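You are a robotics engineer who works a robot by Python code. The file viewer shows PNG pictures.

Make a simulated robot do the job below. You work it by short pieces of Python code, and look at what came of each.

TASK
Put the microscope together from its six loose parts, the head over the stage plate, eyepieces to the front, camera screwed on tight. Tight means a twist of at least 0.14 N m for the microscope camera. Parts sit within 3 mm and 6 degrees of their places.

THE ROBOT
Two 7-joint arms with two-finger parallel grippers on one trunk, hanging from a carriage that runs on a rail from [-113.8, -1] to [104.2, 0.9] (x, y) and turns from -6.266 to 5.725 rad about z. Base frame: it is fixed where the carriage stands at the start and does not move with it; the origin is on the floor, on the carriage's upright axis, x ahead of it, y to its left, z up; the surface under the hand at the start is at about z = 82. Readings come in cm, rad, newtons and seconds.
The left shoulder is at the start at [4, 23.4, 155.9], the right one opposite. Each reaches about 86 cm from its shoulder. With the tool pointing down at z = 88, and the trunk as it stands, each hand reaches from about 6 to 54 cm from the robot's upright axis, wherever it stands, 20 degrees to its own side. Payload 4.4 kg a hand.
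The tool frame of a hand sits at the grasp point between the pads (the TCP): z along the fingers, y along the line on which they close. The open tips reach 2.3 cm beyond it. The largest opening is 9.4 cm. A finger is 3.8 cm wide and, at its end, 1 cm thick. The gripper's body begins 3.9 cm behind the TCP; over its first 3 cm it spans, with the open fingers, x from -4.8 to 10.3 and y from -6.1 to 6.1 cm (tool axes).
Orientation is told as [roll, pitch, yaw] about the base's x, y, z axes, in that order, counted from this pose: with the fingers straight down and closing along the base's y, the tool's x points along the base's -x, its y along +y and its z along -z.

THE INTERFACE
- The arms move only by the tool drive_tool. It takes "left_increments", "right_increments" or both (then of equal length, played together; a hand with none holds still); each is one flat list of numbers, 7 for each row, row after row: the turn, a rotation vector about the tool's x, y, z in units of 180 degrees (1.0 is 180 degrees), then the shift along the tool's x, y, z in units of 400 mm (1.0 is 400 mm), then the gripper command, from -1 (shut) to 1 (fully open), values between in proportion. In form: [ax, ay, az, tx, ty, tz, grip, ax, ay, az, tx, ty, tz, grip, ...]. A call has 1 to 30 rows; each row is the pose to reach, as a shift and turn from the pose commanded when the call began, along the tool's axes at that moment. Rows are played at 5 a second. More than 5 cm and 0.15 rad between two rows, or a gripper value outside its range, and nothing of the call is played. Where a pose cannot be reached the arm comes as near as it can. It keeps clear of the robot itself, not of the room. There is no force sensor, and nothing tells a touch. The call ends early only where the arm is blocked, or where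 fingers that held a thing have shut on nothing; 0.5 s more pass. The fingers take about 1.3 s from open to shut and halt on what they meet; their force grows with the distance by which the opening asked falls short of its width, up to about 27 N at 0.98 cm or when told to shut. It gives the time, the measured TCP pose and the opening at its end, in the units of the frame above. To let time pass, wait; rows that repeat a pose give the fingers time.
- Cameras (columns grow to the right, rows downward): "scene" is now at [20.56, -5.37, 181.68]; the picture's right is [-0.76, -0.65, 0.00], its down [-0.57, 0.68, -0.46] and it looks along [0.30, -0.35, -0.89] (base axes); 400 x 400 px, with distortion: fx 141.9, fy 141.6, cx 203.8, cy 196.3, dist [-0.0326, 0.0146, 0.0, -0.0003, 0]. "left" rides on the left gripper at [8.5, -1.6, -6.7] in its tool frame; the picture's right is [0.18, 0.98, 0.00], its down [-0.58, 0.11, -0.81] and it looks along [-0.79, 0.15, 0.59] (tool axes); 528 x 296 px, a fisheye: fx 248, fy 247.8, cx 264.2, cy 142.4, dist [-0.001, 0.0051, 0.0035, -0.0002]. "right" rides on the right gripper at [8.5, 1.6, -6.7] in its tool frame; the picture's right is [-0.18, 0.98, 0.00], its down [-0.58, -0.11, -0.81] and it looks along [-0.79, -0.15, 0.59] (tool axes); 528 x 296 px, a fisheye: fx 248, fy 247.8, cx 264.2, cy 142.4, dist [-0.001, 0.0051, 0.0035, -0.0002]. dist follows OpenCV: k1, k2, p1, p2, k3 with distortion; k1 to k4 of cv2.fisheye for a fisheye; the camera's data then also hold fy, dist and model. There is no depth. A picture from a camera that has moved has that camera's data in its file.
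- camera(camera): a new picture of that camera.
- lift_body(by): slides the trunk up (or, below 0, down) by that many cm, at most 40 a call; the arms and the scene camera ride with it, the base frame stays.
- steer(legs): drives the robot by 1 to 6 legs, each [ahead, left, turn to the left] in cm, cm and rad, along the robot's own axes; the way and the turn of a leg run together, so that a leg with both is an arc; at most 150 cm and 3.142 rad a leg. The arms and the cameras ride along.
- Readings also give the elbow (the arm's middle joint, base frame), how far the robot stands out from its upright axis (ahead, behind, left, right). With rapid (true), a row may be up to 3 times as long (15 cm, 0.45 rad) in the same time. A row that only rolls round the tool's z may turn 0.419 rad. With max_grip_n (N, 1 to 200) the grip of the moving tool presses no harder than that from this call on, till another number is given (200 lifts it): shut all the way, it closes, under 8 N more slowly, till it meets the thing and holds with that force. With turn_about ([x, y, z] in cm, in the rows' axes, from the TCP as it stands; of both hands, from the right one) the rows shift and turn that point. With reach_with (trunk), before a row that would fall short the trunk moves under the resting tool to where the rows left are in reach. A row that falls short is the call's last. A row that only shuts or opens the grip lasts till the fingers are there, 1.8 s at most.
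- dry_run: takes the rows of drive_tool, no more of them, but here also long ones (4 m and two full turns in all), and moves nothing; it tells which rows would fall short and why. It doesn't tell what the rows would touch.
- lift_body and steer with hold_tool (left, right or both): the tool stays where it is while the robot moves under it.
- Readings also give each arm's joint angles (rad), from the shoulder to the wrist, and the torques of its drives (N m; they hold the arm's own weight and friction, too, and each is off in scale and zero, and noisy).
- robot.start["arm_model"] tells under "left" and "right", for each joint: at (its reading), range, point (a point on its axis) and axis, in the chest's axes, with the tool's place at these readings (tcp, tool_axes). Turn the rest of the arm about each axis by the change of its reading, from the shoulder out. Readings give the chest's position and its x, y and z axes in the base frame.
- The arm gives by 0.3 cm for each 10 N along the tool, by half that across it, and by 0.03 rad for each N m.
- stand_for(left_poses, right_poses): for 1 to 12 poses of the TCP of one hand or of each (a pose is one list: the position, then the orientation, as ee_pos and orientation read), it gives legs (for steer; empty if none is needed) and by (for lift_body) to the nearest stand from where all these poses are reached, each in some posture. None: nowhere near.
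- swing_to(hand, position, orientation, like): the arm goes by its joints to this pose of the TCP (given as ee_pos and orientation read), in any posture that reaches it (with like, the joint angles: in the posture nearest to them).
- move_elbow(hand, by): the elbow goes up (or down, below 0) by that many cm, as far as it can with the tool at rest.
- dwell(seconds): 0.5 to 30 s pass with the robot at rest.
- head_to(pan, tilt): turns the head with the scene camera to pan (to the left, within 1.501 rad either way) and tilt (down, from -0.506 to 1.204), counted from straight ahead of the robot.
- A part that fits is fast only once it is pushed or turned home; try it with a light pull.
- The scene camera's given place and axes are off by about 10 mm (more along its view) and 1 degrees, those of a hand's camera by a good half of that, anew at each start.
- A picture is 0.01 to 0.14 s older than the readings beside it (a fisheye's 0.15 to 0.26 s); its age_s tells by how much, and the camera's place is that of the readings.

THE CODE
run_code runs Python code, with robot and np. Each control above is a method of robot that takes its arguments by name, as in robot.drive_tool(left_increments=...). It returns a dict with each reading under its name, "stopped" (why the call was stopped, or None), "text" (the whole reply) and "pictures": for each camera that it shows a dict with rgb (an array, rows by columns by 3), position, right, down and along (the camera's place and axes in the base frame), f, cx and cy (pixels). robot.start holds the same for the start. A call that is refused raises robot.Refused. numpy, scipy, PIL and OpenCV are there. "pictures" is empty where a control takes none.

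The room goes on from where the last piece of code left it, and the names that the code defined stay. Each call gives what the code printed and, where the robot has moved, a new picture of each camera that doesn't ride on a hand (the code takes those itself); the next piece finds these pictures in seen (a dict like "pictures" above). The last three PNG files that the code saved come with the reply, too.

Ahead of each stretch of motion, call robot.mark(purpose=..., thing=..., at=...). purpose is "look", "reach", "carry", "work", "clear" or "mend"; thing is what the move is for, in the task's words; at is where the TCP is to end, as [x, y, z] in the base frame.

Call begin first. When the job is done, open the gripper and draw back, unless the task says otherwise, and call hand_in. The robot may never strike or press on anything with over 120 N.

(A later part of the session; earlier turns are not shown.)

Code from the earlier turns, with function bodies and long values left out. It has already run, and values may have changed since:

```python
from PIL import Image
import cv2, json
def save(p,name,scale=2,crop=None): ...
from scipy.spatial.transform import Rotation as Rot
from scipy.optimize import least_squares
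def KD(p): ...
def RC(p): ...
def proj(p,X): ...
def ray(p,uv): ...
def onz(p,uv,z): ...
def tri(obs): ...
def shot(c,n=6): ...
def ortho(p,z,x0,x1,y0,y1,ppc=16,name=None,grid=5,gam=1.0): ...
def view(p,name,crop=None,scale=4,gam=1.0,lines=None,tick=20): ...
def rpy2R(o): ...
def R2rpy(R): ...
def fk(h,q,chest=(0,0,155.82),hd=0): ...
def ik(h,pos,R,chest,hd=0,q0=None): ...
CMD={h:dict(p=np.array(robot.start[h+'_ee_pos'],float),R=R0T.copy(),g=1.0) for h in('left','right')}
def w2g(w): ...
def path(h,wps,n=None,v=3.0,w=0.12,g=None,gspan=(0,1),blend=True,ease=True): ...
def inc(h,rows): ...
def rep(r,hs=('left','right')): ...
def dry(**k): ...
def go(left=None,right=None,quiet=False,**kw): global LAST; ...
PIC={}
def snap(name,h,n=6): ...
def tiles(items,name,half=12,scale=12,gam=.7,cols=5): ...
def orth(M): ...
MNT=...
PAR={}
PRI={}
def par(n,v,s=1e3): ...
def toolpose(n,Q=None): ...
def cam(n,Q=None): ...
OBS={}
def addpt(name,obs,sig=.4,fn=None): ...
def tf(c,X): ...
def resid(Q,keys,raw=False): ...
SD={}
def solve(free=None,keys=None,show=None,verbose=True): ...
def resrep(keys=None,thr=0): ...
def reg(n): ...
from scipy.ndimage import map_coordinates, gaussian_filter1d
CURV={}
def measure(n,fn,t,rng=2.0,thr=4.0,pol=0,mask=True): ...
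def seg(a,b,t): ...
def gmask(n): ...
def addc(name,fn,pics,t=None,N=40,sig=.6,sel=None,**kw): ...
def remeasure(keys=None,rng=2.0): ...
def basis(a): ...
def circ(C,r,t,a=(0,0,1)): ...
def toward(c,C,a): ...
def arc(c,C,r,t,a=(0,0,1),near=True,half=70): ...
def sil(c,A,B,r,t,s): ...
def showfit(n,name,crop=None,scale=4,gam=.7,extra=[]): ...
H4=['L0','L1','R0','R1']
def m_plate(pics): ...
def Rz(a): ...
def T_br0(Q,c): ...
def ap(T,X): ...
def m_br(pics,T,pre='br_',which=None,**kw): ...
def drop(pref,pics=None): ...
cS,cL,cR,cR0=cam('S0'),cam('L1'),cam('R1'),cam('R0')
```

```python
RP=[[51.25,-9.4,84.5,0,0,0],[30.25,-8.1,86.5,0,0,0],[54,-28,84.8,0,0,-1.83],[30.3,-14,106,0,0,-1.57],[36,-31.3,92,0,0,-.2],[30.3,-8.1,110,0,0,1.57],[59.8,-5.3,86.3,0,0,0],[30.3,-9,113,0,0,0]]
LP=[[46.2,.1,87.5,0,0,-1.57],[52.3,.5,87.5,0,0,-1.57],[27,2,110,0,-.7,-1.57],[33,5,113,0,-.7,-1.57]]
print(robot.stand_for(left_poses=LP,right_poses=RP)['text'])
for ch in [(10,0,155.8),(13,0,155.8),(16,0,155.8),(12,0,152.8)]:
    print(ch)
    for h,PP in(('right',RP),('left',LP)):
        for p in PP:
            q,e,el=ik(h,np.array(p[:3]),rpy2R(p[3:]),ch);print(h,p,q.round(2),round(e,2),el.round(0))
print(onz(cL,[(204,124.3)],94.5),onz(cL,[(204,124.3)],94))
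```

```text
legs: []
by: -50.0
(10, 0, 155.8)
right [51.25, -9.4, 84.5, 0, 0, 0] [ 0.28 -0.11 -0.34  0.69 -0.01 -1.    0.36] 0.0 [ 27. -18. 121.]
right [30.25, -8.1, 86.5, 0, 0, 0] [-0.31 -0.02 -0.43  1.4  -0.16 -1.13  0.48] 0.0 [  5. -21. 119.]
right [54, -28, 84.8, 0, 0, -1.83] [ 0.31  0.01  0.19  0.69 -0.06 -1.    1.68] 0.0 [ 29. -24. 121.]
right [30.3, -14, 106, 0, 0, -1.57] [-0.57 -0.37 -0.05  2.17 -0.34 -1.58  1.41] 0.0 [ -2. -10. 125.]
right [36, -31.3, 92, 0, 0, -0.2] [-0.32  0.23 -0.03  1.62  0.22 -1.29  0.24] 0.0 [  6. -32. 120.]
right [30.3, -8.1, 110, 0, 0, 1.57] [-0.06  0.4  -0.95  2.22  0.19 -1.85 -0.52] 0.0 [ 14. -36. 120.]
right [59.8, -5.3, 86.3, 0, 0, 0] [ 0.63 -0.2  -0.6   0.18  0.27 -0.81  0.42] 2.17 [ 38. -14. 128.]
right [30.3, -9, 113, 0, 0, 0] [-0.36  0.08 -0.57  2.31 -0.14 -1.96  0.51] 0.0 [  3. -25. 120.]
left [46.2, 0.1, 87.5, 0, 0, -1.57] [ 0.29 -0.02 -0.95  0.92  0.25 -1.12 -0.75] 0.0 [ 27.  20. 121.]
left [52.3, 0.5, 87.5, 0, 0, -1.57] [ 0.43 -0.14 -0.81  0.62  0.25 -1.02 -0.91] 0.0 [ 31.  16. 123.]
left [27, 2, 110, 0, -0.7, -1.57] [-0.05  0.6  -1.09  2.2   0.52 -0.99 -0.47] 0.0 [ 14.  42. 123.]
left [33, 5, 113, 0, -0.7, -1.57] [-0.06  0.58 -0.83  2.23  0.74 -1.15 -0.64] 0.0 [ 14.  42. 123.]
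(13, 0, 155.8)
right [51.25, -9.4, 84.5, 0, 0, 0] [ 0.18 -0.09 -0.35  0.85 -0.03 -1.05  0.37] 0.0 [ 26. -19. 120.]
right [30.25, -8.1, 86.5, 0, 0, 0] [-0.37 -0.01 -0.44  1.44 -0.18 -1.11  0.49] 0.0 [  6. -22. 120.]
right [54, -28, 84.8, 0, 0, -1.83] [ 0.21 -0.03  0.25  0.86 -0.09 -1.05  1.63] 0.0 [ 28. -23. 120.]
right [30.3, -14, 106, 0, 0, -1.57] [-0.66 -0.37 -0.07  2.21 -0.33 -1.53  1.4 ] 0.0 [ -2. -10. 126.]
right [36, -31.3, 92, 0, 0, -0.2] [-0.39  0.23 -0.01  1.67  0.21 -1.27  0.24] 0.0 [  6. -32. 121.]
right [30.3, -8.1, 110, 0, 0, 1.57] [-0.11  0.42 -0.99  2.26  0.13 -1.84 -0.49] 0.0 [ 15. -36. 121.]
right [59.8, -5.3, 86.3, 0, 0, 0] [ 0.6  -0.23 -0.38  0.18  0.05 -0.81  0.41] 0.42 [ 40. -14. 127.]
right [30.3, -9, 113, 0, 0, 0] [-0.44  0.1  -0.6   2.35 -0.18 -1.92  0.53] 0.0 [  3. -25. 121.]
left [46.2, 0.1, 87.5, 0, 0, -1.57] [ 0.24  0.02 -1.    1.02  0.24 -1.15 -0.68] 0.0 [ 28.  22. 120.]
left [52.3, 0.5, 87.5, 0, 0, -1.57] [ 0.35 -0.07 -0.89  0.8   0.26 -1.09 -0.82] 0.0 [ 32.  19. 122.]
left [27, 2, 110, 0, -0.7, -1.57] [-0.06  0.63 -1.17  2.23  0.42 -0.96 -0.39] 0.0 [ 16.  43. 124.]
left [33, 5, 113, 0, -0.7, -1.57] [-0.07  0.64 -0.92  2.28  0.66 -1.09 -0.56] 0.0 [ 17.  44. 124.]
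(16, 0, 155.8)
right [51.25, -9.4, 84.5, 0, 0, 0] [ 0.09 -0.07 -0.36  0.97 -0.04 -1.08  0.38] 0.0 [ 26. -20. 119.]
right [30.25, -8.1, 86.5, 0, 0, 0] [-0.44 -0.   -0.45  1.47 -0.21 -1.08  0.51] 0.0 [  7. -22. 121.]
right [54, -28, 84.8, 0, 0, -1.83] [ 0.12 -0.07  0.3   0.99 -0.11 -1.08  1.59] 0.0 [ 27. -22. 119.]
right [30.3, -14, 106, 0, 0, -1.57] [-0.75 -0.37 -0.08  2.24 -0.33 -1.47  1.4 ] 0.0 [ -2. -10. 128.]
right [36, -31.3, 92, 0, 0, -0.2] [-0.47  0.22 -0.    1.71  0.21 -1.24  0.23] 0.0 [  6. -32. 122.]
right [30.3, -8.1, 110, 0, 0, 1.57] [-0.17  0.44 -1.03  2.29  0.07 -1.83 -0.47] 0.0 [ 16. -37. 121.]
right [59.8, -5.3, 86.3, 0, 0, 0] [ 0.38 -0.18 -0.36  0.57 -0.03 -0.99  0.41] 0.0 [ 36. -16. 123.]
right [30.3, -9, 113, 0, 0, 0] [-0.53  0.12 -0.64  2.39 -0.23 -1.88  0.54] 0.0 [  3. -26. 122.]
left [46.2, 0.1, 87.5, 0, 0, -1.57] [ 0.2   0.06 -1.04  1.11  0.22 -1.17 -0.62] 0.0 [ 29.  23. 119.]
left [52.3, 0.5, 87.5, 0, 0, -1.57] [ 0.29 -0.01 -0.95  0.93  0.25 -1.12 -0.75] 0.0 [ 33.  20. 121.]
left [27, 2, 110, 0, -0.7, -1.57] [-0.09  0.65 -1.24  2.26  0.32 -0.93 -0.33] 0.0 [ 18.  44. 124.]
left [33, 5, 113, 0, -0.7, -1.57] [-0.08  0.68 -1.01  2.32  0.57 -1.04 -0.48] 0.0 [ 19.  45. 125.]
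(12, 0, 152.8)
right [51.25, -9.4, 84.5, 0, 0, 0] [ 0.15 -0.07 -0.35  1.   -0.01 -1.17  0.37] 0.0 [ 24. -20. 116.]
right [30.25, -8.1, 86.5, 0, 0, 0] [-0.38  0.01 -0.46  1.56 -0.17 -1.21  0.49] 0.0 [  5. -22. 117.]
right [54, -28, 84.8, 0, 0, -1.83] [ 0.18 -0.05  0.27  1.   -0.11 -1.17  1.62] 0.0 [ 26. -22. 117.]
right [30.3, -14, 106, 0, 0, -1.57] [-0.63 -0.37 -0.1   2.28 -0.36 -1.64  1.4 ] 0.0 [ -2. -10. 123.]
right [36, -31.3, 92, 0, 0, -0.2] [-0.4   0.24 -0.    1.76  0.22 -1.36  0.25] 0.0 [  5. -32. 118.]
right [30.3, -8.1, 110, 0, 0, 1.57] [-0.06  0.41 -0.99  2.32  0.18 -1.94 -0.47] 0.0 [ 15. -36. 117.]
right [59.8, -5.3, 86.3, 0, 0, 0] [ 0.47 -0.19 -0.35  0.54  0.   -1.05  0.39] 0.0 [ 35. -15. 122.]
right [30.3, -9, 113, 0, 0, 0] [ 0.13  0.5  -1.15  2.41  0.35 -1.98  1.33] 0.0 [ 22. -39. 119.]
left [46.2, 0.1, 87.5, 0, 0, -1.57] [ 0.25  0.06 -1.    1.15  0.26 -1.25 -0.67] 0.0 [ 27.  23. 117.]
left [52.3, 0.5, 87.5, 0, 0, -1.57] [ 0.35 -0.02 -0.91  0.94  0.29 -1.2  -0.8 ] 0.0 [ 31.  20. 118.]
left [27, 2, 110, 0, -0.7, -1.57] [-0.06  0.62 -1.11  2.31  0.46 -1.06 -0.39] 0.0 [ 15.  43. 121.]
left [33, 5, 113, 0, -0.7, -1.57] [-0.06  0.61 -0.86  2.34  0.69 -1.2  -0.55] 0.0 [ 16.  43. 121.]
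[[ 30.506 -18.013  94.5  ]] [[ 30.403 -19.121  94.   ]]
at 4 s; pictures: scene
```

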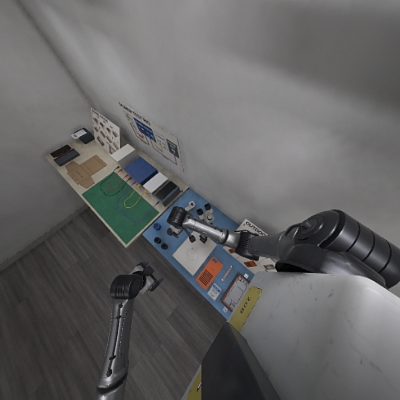

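```python
robot.mark(purpose='reach',thing='stage plate',at=[51.25,-9.4,84.5])
r=robot.steer(legs=[[12,0,0]],hold_tool='left');LAST=r;print(r['text'])
def look(n,h):
    snap(n,h);reg(n);pos,R=toolpose(n);c=CMD[h]
    print(n,'pose',pos,R2rpy(R).round(4),'vs cmd',(pos-c['p']).round(2),Rot.from_matrix(R@c['R'].T).as_rotvec().round(4),'vs read',(pos-PIC[n]['tcp']).round(2))
    return pos,R
for n,h in(('L2','left'),('R2','right')): look(n,h)
view(PIC['L2'],'l.png',None,2,.8);view(PIC['R2'],'r.png',None,2,.8)
```

```text
clock: 7.4
left_ee_pos: [35.7, 11.0, 108.14]
left_orientation: [0.001, -0.26, -1.571]
left_width: 9.4
left_joint angles: [-0.052, 0.559, -0.831, 2.161, 0.473, -1.475, -0.606]
left_joint torques: [4.78, 2.45, 2.98, 8.99, 0.09, 0.09, 0.07]
left_elbow: [16.19, 41.37, 122.55]
right_ee_pos: [52.73, -14.17, 105.94]
right_orientation: [-0.001, -0.001, 0.001]
right_width: 9.41
right_joint angles: [0.091, 0.075, -0.34, 1.71, 0.103, -1.77, 0.354]
right_joint torques: [9.94, -2.22, 1.55, 6.52, -0.05, 0.06, 0.06]
right_elbow: [22.04, -25.32, 118.96]
trunk travel left (down, up): [-69.6, 7.4]
robot x, y, heading: [11.66, 0.14, -0.003]
stands out: [45.9, 9.4, 49.3, 31.4]
chest position: [11.77, 0.06, 155.86]
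chest axes: [[1.0, 0.0005, 0.0], [-0.0005, 1.0, 0.0], [0.0, 0.0, 1.0]]
head pan, tilt: [-0.867, 1.094]
L2 pose [ 35.682  11.021 108.199] [ 0.002 -0.261 -1.57 ] vs cmd [-0.32  0.02  0.2 ] [-0.001 -0.002  0.001] vs read [-0.02  0.02  0.06]
R2 pose [ 52.735 -14.028 105.916] [-0.002 -0.002  0.003] vs cmd [11.73 -0.03 -0.08] [-0.002 -0.002  0.003] vs read [ 0.    0.14 -0.02]
at 7 s; pictures: scene, l.png, r.png
```

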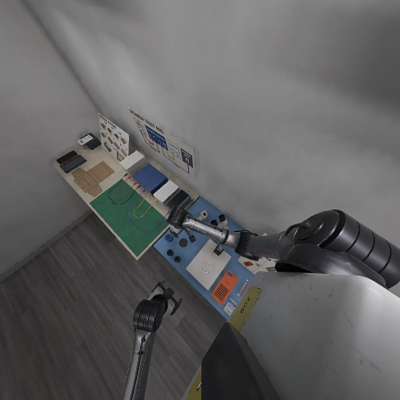

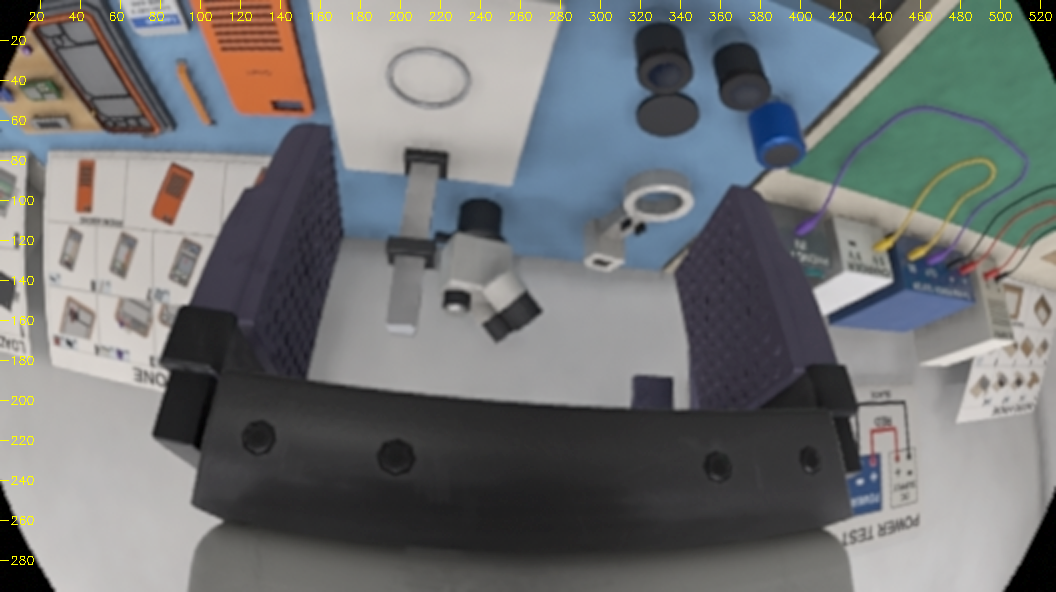

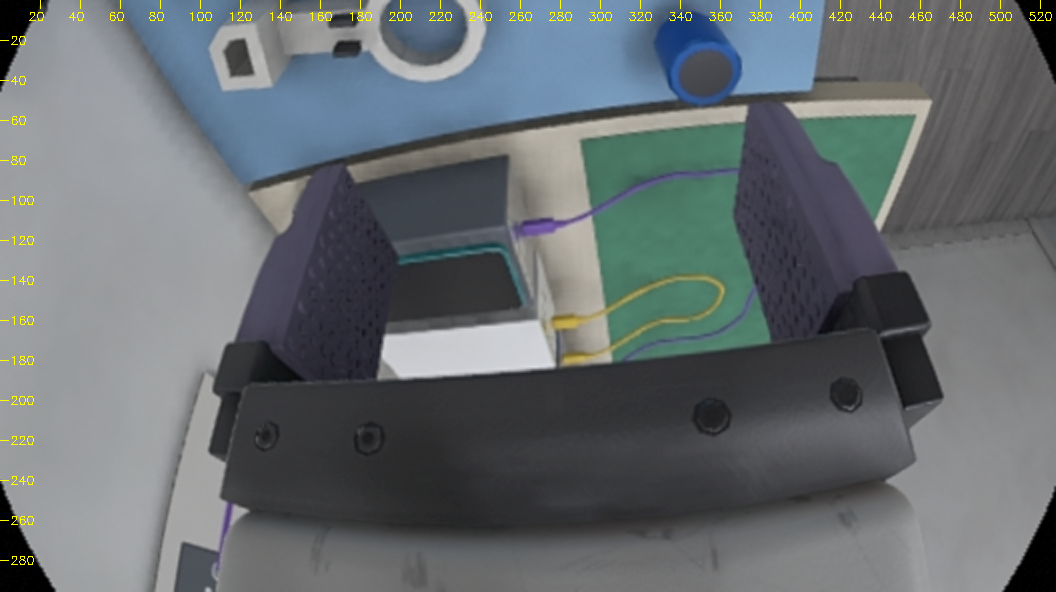

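```python
CMD['right']['p']=CMD['right']['p']+[11.83,-.03,0];CMD['left']['p']=np.array([35.69,11.01,108.17])
r=go(right=path('right',[([51.25,-9.4,94],[0,0,0]),([51.25,-9.4,86.5],None)],g=w2g(7.6),gspan=(0,.7)))
look('R3','right');look('L3','left')
m_plate(['R3','L2']);m_br(['R2'],T_br0);m_br(['L2'],T_br0,which=['rout'])
remeasure([k for k in CURV if k[1] in('R2','R3','L2')],rng=4)
showfit('R3','r.png',None,3);view(PIC['L3'],'l.png',(260,0,420,130),7,.6)
tiles([('R2',(466,49.5)),('R2',(457.5,57)),('R2',(290,70)),('R2',(406,44.5)),('R2',(254,77.5)),('R2',(353,35.5)),('R2',(123.5,92))],'a.png')
```

```text
t 9.9 stopped None chest [11.78, 0.07, 155.86]
right [51.03, -9.57, 86.59] [0.005, 0.0, 0.0] w 7.61 err [-0.22 -0.17  0.09] elbow [25.18, -20.28, 119.33] 
   q [0.173, -0.049, -0.398, 0.949, 0.03, -1.126, 0.389] tau [10.11, -4.67, 0.62, 5.52, -0.14, 0.03, 0.15]
R3 pose [51.101 -9.34  86.523] [ 0.004 -0.001  0.002] vs cmd [-0.15  0.06  0.02] [ 0.004 -0.001  0.002] vs read [ 0.07  0.23 -0.07]
L3 pose [ 35.704  11.022 108.2  ] [ 0.002 -0.261 -1.569] vs cmd [0.01 0.01 0.03] [-0.001 -0.001  0.001] vs read [-0.02  0.02  0.06]
at 10 s; pictures: scene, r.png, l.png, a.png
```

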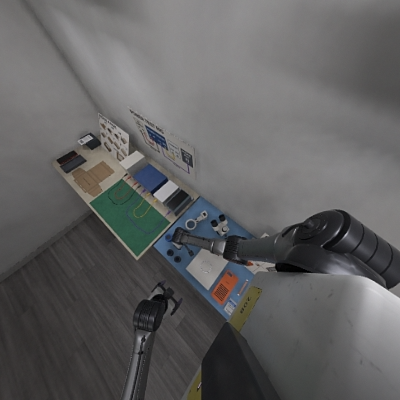

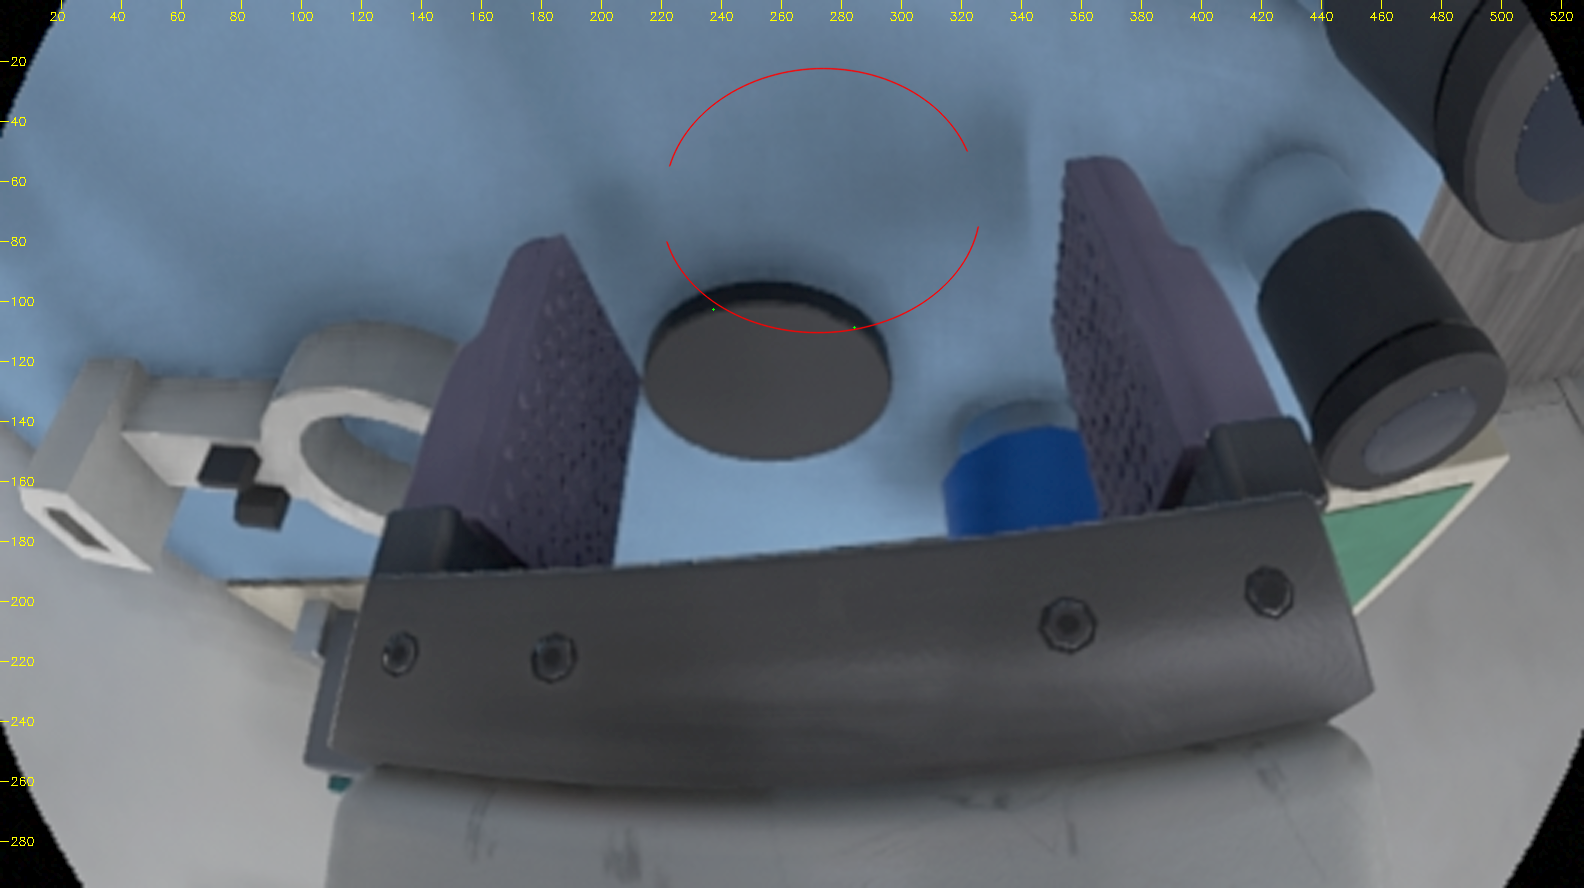

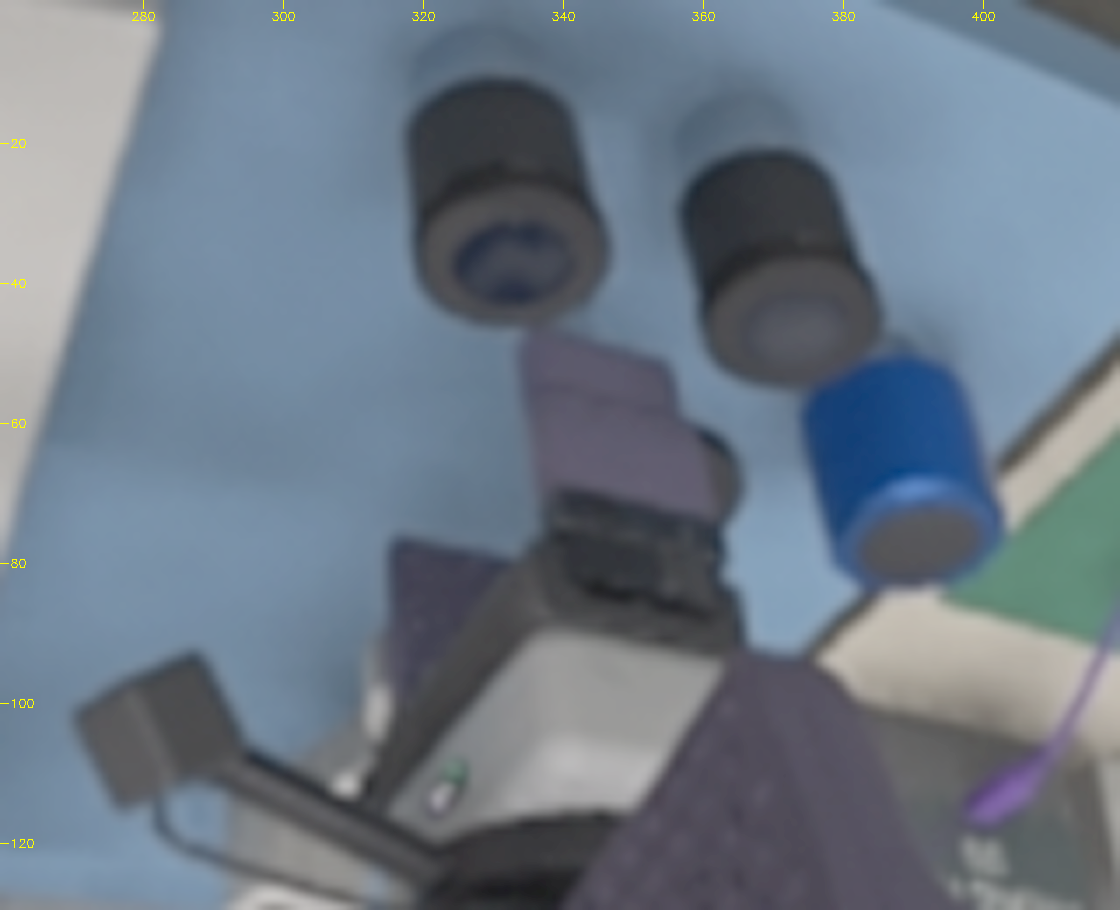

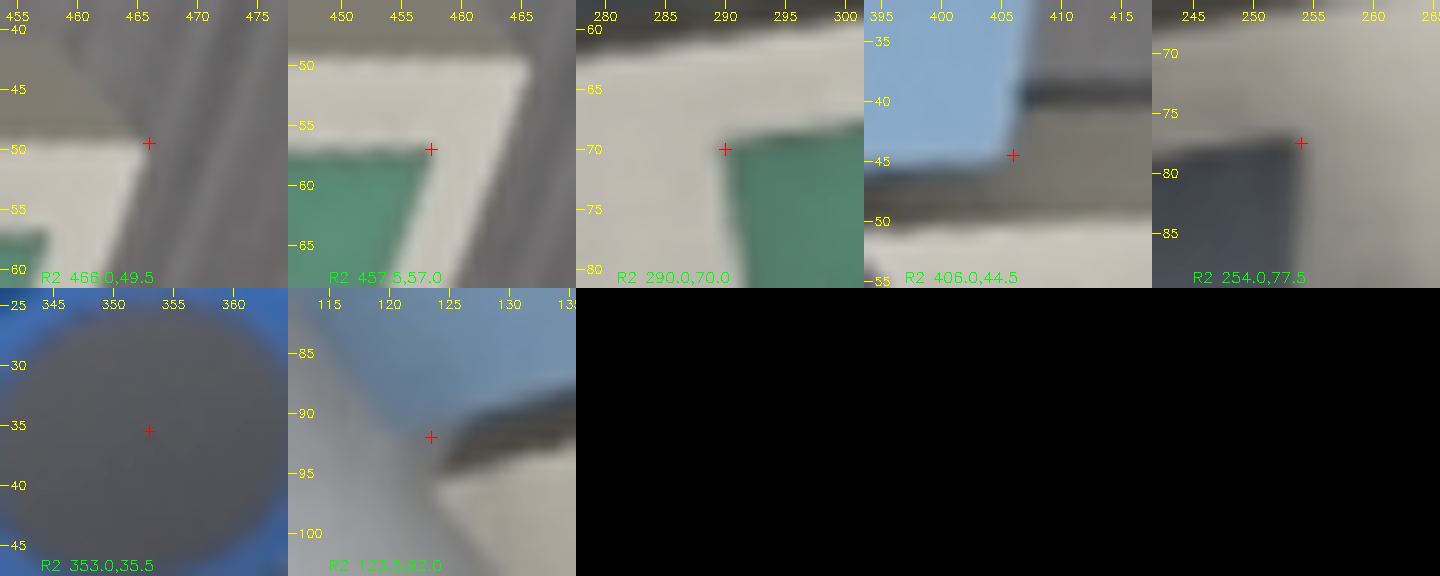

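```python
drop('pl_',['R3'])
c=cam('R3');p0=onz(c,[(256,127)],82.55)[0];print(p0)
par('plate2',p0[:2])
def m_plate2(pics,nm='plate2'):
    addc(nm+'_far',lambda Q,c,t:arc(c,[*Q[nm][:2],Q['zt'][0]+Q['plate'][2]],Q['plate'][3],t,near=False,half=90),pics,N=24)
    addc(nm+'_near',lambda Q,c,t:arc(c,[*Q[nm][:2],Q['zt'][0]],Q['plate'][3],t,half=70),pics,N=18)
    addc(nm+'_neart',lambda Q,c,t:arc(c,[*Q[nm][:2],Q['zt'][0]+Q['plate'][2]],Q['plate'][3],t,half=40),pics,N=10)
m_plate2(['R3']);K=[k for k in CURV if k[0].startswith('plate2')]
for rg in(4,2): remeasure(K,rg);solve(['plate2'],K)
m_br(['R3'],T_br0)
addc('e2_top',CURV[('e2_top','R0')]['fn'],['R3'],N=16);addc('e2_lens',CURV[('e2_lens','R0')]['fn'],['R3'],N=16,thr=2)
addpt('wood',dict(R2=(466,49.5)));addpt('green1',dict(R2=(457.7,57)));addpt('green2',dict(R2=(289.9,69.6)));addpt('matc',dict(R2=(405.8,45.1)),.5);addpt('box1',dict(R2=(254,77.2)),.5);addpt('cam_c',dict(R2=(352.9,35.7)),.5)
drop('pl_near',['L1','L2']);drop('e1_top',['L1'])
remeasure(rng=2.5);resrep([k for k in OBS if k[1] in('R2','R3','L2')]);solve(verbose=False);remeasure(rng=1.5);solve();resrep(thr=.35)
showfit('R3','r.png',None,3);showfit('R2','a.png',(95,0,255,70),8)
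snap('S3','scene',10);view(PIC['S3'],'s.png',(150,200,250,290),10,.7)
```

```text
[ 55.497 -11.279  82.55 ]
plate2 [ 55.724 -11.394] +- [0.013 0.014]
cost 25.9 n 51
plate2 [ 55.744 -11.395] +- [0.014 0.014]
cost 8.5 n 48
wood/R2 [ 0.9 -0.1]; green1/R2 [ 0.8 -0.4]; green2/R2 [ 0.6 -0.7]; matc/R2 [ 0.8 -0. ]; box1/R2 [ 0.4 -1.4]; cam_c/R2 [0.8 0.3]; pl_far/L2 0.79(24); br_rin/R2 0.51(26); br_rout/R2 0.86(21); br_so0/R2 0.58(6); br_so1/R2 0.64(6); br_so2/R2 0.57(6); br_so3/R2 0.69(6); br_si0/R2 0.69(4); br_si1/R2 0.53(4); br_si2/R2 0.40(4); br_si3/R2 0.61(4); br_bar1/R2 0.70(6); br_bar-1/R2 0.85(6); br_rout/L2 1.05(32); plate2_far/R3 0.29(22); plate2_near/R3 0.37(18); plate2_neart/R3 1.39(4); br_rin/R3 1.51(13); br_rout/R3 1.18(9); br_so0/R3 0.29(6); br_so2/R3 1.08(6); br_so3/R3 0.57(6); br_si0/R3 1.64(3); br_si1/R3 0.60(4); br_si2/R3 0.53(4); br_si3/R3 1.34(4); br_bar1/R3 0.95(4); br_bar-1/R3 0.54(6); e2_top/R3 1.47(9); e2_lens/R3 0.79(7)
m_left [ 0.    -0.176  0.225 -0.012 -0.003 -0.007] +- [0.053 0.028 0.063 0.001 0.002 0.002]
m_right [-0.329 -0.539 -0.131 -0.    -0.001  0.006] +- [0.05  0.029 0.069 0.001 0.002 0.002]
m_scene [ 0.54   0.295  0.2   -0.006  0.016 -0.008] +- [1.016 1.047 0.715 0.01  0.01  0.007]
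d_L0 [-0.007 -0.002  0.03   0.001 -0.001 -0.002] +- [0.035 0.035 0.036 0.001 0.001 0.001]
d_L1 [ 0.024 -0.002 -0.003 -0.001 -0.     0.002] +- [0.034 0.037 0.035 0.001 0.001 0.001]
d_R0 [ 0.006 -0.034 -0.006 -0.001  0.    -0.   ] +- [0.035 0.035 0.035 0.001 0.001 0.001]
d_R1 [ 0.029  0.008  0.009  0.    -0.001  0.   ] +- [0.029 0.029 0.031 0.001 0.001 0.001]
fing [1.828 2.287 4.795] +- [0.018 0.049 0.024]
e1_c [46.227  0.145 87.925] +- [0.048 0.039 0.08 ]
e2_c [52.378  0.471 87.928] +- [0.049 0.037 0.074]
cam_c [59.823 -5.333 87.382] +- [0.09  0.058 0.109]
wood [66.132 18.094 81.774] +- [0.161 0.139 0.182]
green1 [67.54  16.447 82.041] +- [0.163 0.131 0.178]
green2 [ 68.032 -13.456  81.841] +- [0.135 0.069 0.147]
matc [65.174  5.19  81.918] +- [0.114 0.071 0.132]
sk1 [ 54.398 -35.377  86.722] +- [0.117 0.089 0.133]
sk2 [ 55.381 -31.557  86.717] +- [0.112 0.084 0.125]
box1 [ 68.005 -19.098  82.417] +- [0.232 0.103 0.245]
zt [81.967] +- [0.081]
plate [51.273 -9.38   0.629  2.872] +- [0.051 0.036 0.034 0.013]
br [ 52.651 -32.89   -0.267] +- [0.073 0.045 0.002]
brd [11.524  1.91   2.737  3.87 ] +- [0.024 0.042 0.01  0.011]
sk [4.718 2.356 1.938 1.321 0.898] +- [0.046 0.018 0.018 0.022 0.021]
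bar [1.495] +- [0.015]
eyd [1.183 1.871] +- [0.015 0.015]
d_L2 [-0.012  0.023 -0.051  0.002  0.001  0.   ] +- [0.035 0.037 0.036 0.001 0.001 0.001]
d_R2 [-0.003  0.051 -0.018  0.001  0.     0.   ] +- [0.03  0.03  0.03  0.001 0.001 0.001]
d_R3 [-0.036 -0.043  0.04  -0.     0.    -0.   ] +- [0.032 0.033 0.03  0.001 0.001 0.001]
d_L3 [-0. -0.  0. -0.  0.  0.] +- [0.04  0.04  0.04  0.001 0.001 0.001]
plate2 [ 55.785 -11.467] +- [0.063 0.04 ]
cost 96.8 n 1173
fb/L0 [-0.2  1.1]; fd/L0 [ 0.1 -1.1]; fd/R0 [-0.3  0.7]; e2_c/L0 [-0.7  0.1]; matc/L0 [0.1 0.7]; matc/L1 [-0.8 -0.4]; br_rin/L1 0.41(36); br_so1/L1 0.35(3); br_so2/L1 0.46(6); br_rin/R2 0.36(26); plate2_neart/R3 0.69(4); br_rin/R3 0.66(15); br_so3/R3 0.45(6); br_si0/R3 0.43(2); br_si1/R3 0.53(4); e2_lens/R3 0.52(7)
at 10 s; pictures: r.png, a.png, s.png
```

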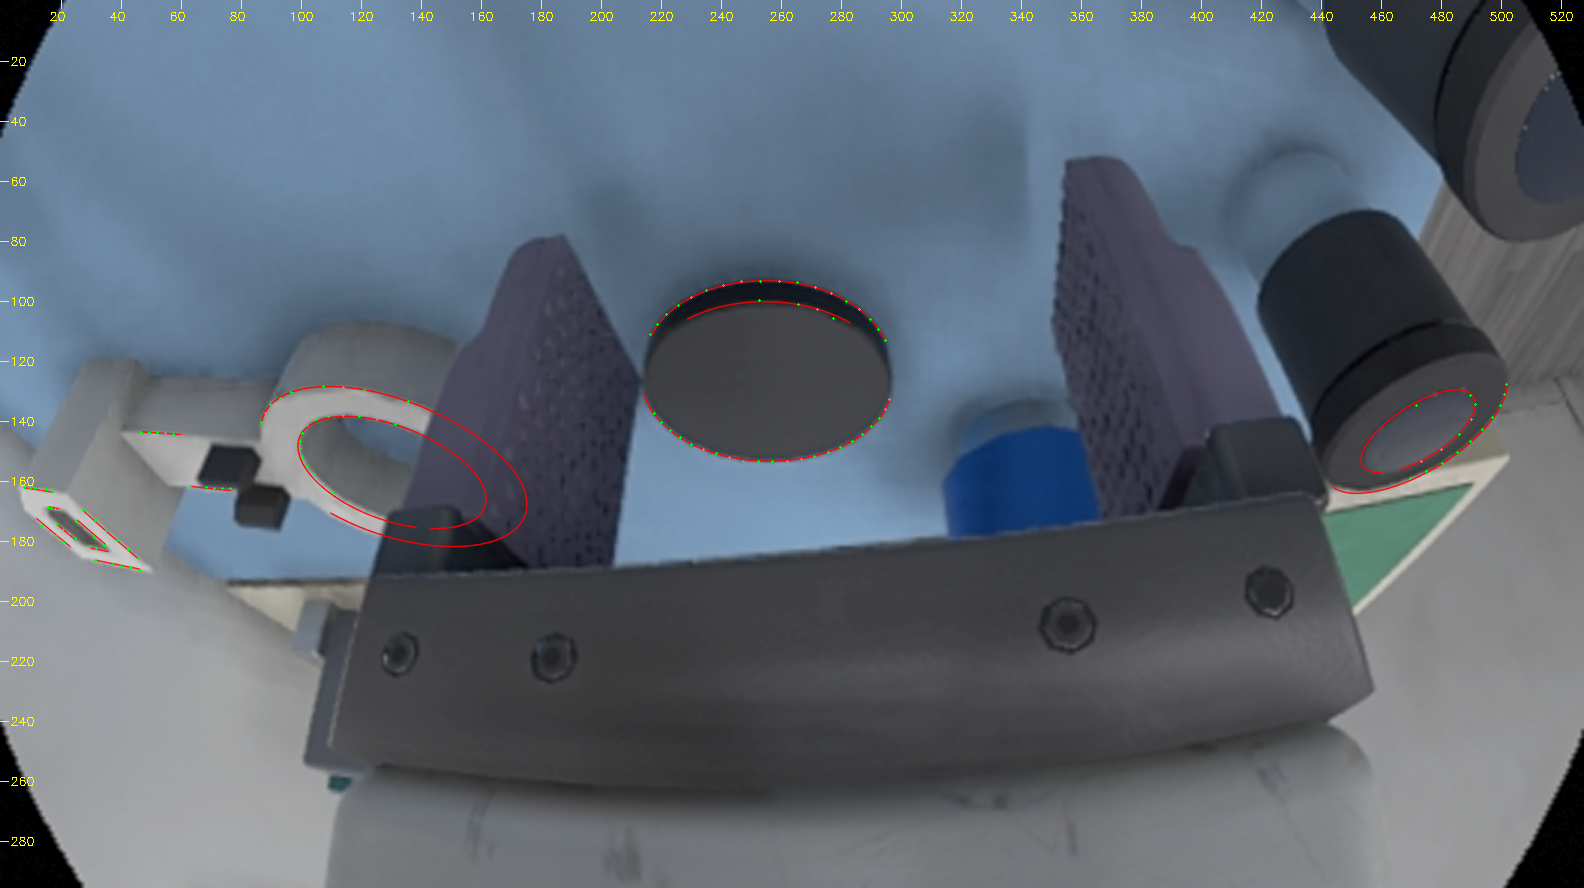

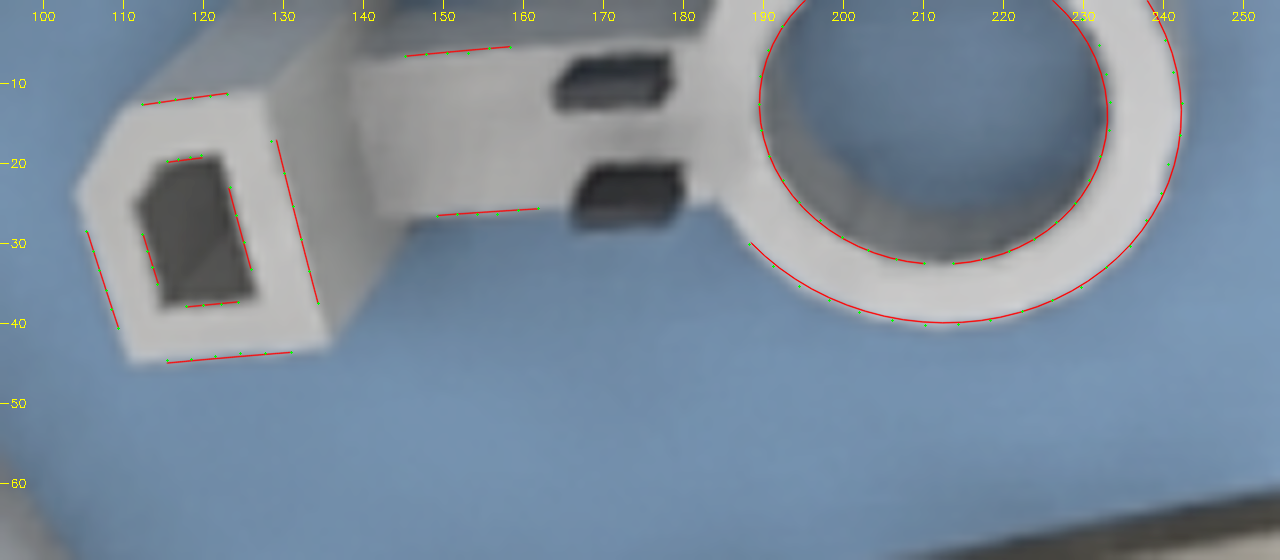

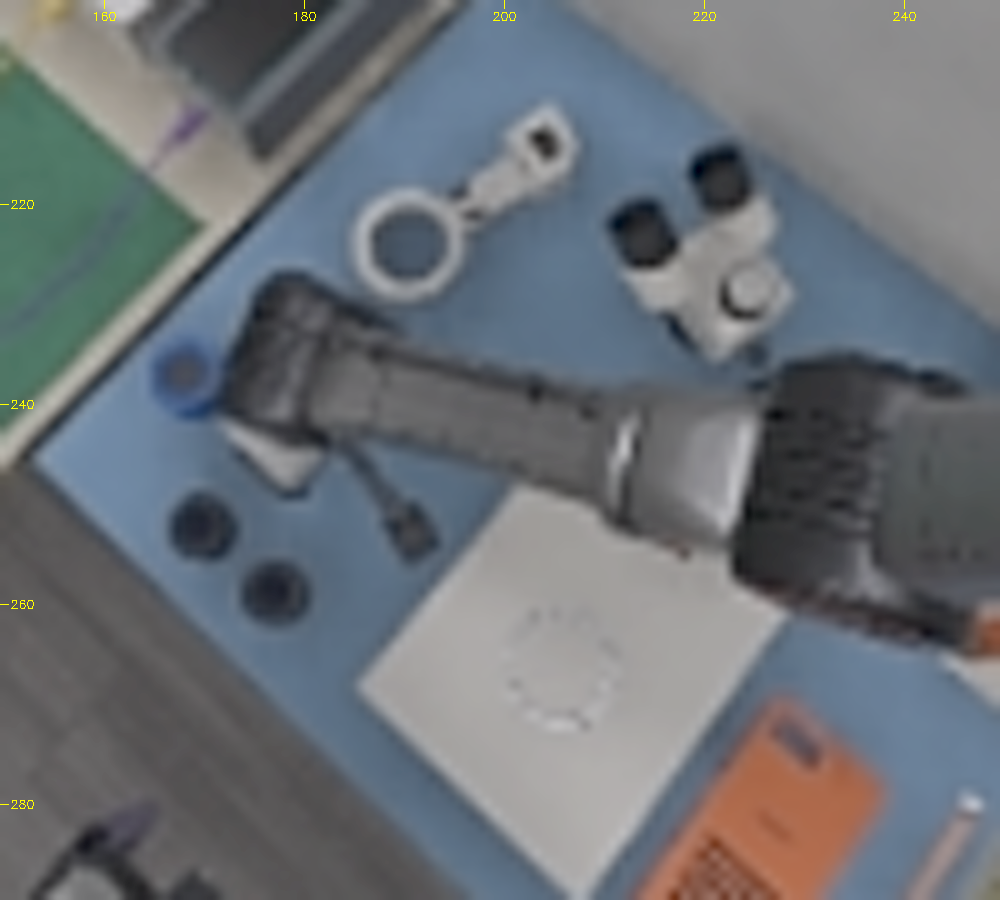

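```python
robot.mark(purpose='reach',thing='stage plate',at=[55.8,-11.47,84.5])
rows=path('right',[([55.93,-11.5,86.3],[0,0,.28]),([55.93,-11.5,84.48],None)],v=1.6,w=.09,g=w2g(7.0),gspan=(0,.4))
d=dry(right=rows)
if 'every row' in d['text']:
    r=go(right=rows);look('R4','right');m_plate2(['R4']);K=[k for k in CURV if k[1]=='R4'];remeasure(K,3);resrep([k for k in K if k in OBS]);showfit('R4','r.png',None,3)
```

```text
every row is in reach
t 11.5 stopped None chest [11.79, 0.05, 155.9]
right [55.97, -11.51, 85.1] [-0.006, -0.002, 0.282] w 6.95 err [ 0.04 -0.01  0.62] elbow [32.24, -19.96, 122.43] 
   q [0.384, -0.061, -0.445, 0.585, 0.129, -0.962, 0.082] tau [10.52, -2.85, 0.92, 2.73, 0.09, 0.45, 0.11]
R4 pose [ 55.973 -11.293  84.957] [-0.006 -0.003  0.284] vs cmd [0.04 0.21 0.48] [-0.005 -0.005  0.004] vs read [ 0.    0.22 -0.14]
at 11 s; pictures: scene, r.png
```

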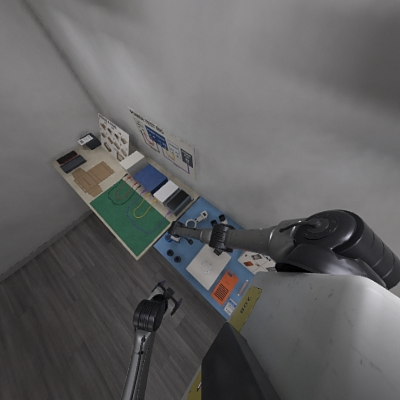

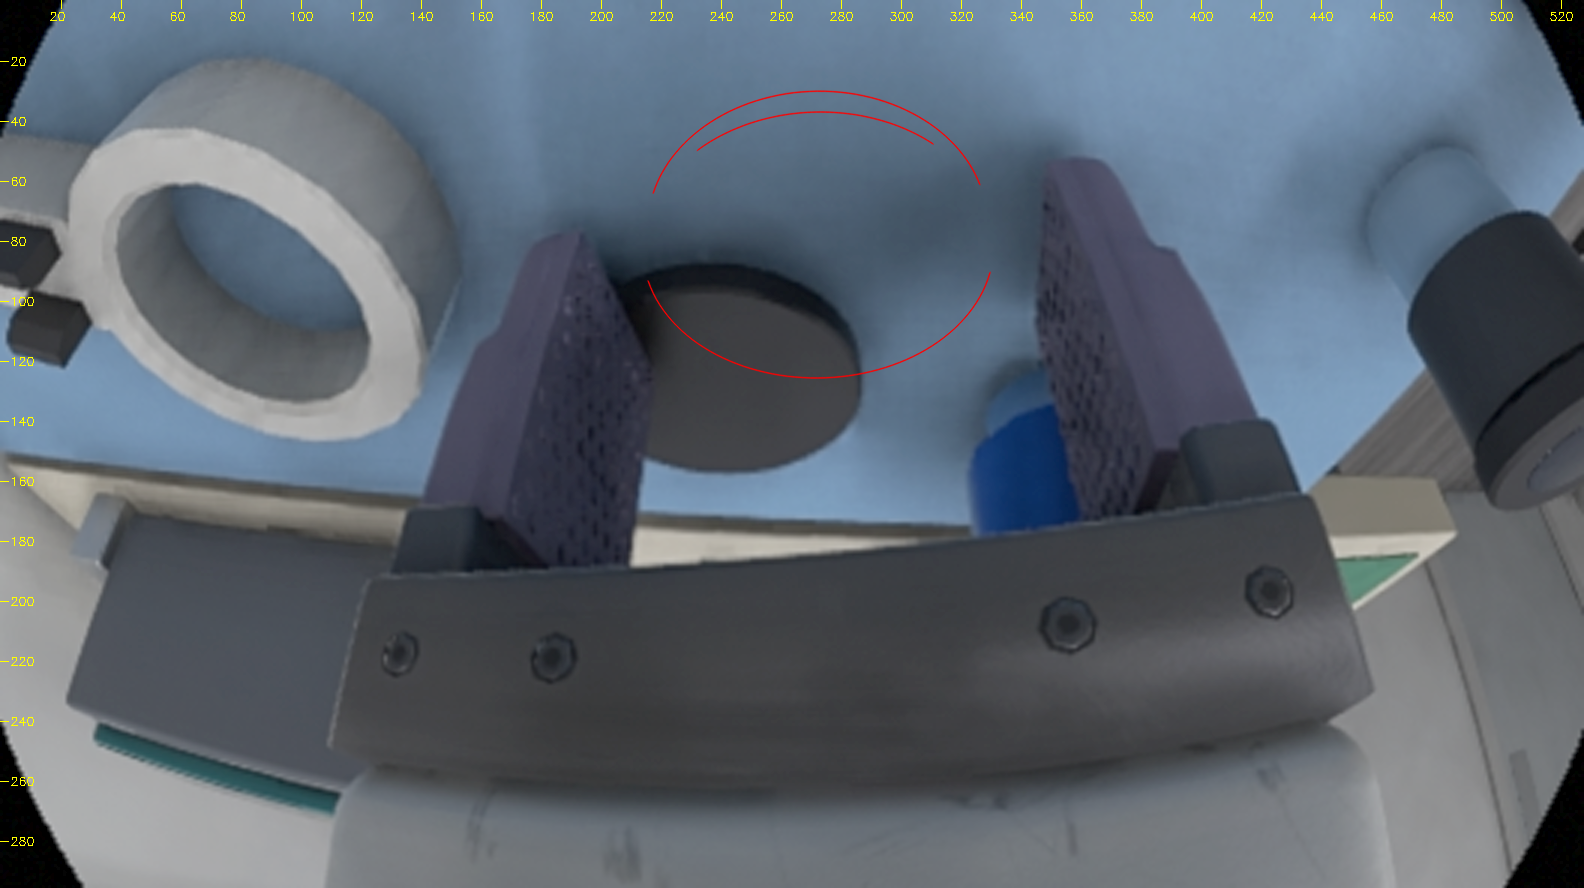

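```python
drop('plate2',['R4'])
c=cam('R4');p0=onz(c,[(240,128)],82.6)[0];print(p0)
par('plate3',p0[:2]);m_plate2(['R4'],'plate3');K=[k for k in CURV if k[0].startswith('plate3')]
for rg in(5,3,1.5): remeasure(K,rg);solve(['plate3'],[k for k in K if k in OBS])
m_br(['R4'],T_br0,which=['r']);K=[k for k in CURV if k[1]=='R4'];remeasure(K,2.5);resrep([k for k in K if k in OBS])
showfit('R4','r.png',None,3)
print(tf(c,[[-1.85,-3.55,2.29],[-1.85,-4.5,2.29]]))
look('L4','left');view(PIC['L4'],'l.png',(280,0,440,130),7,.6)
```

```text
[ 59.037 -12.995  82.6  ]
plate3 [ 59.305 -13.094] +- [0.012 0.014]
cost 26.2 n 40
plate3 [ 59.312 -13.088] +- [0.012 0.014]
cost 10.3 n 39
plate3 [ 59.305 -13.087] +- [0.012 0.014]
cost 3.2 n 33
plate3_far/R4 0.41(15); plate3_near/R4 0.18(14); plate3_neart/R4 1.69(8); br_rin/R4 1.55(27); br_rout/R4 1.71(10)
[[ 58.754 -14.194  82.694]
 [ 59.02  -15.106  82.7  ]]
L4 pose [ 35.725  10.991 108.191] [ 0.002 -0.261 -1.569] vs cmd [ 0.04 -0.02  0.02] [-0.001 -0.002  0.001] vs read [-0.01  0.02  0.05]
at 11 s; pictures: r.png, l.png
```

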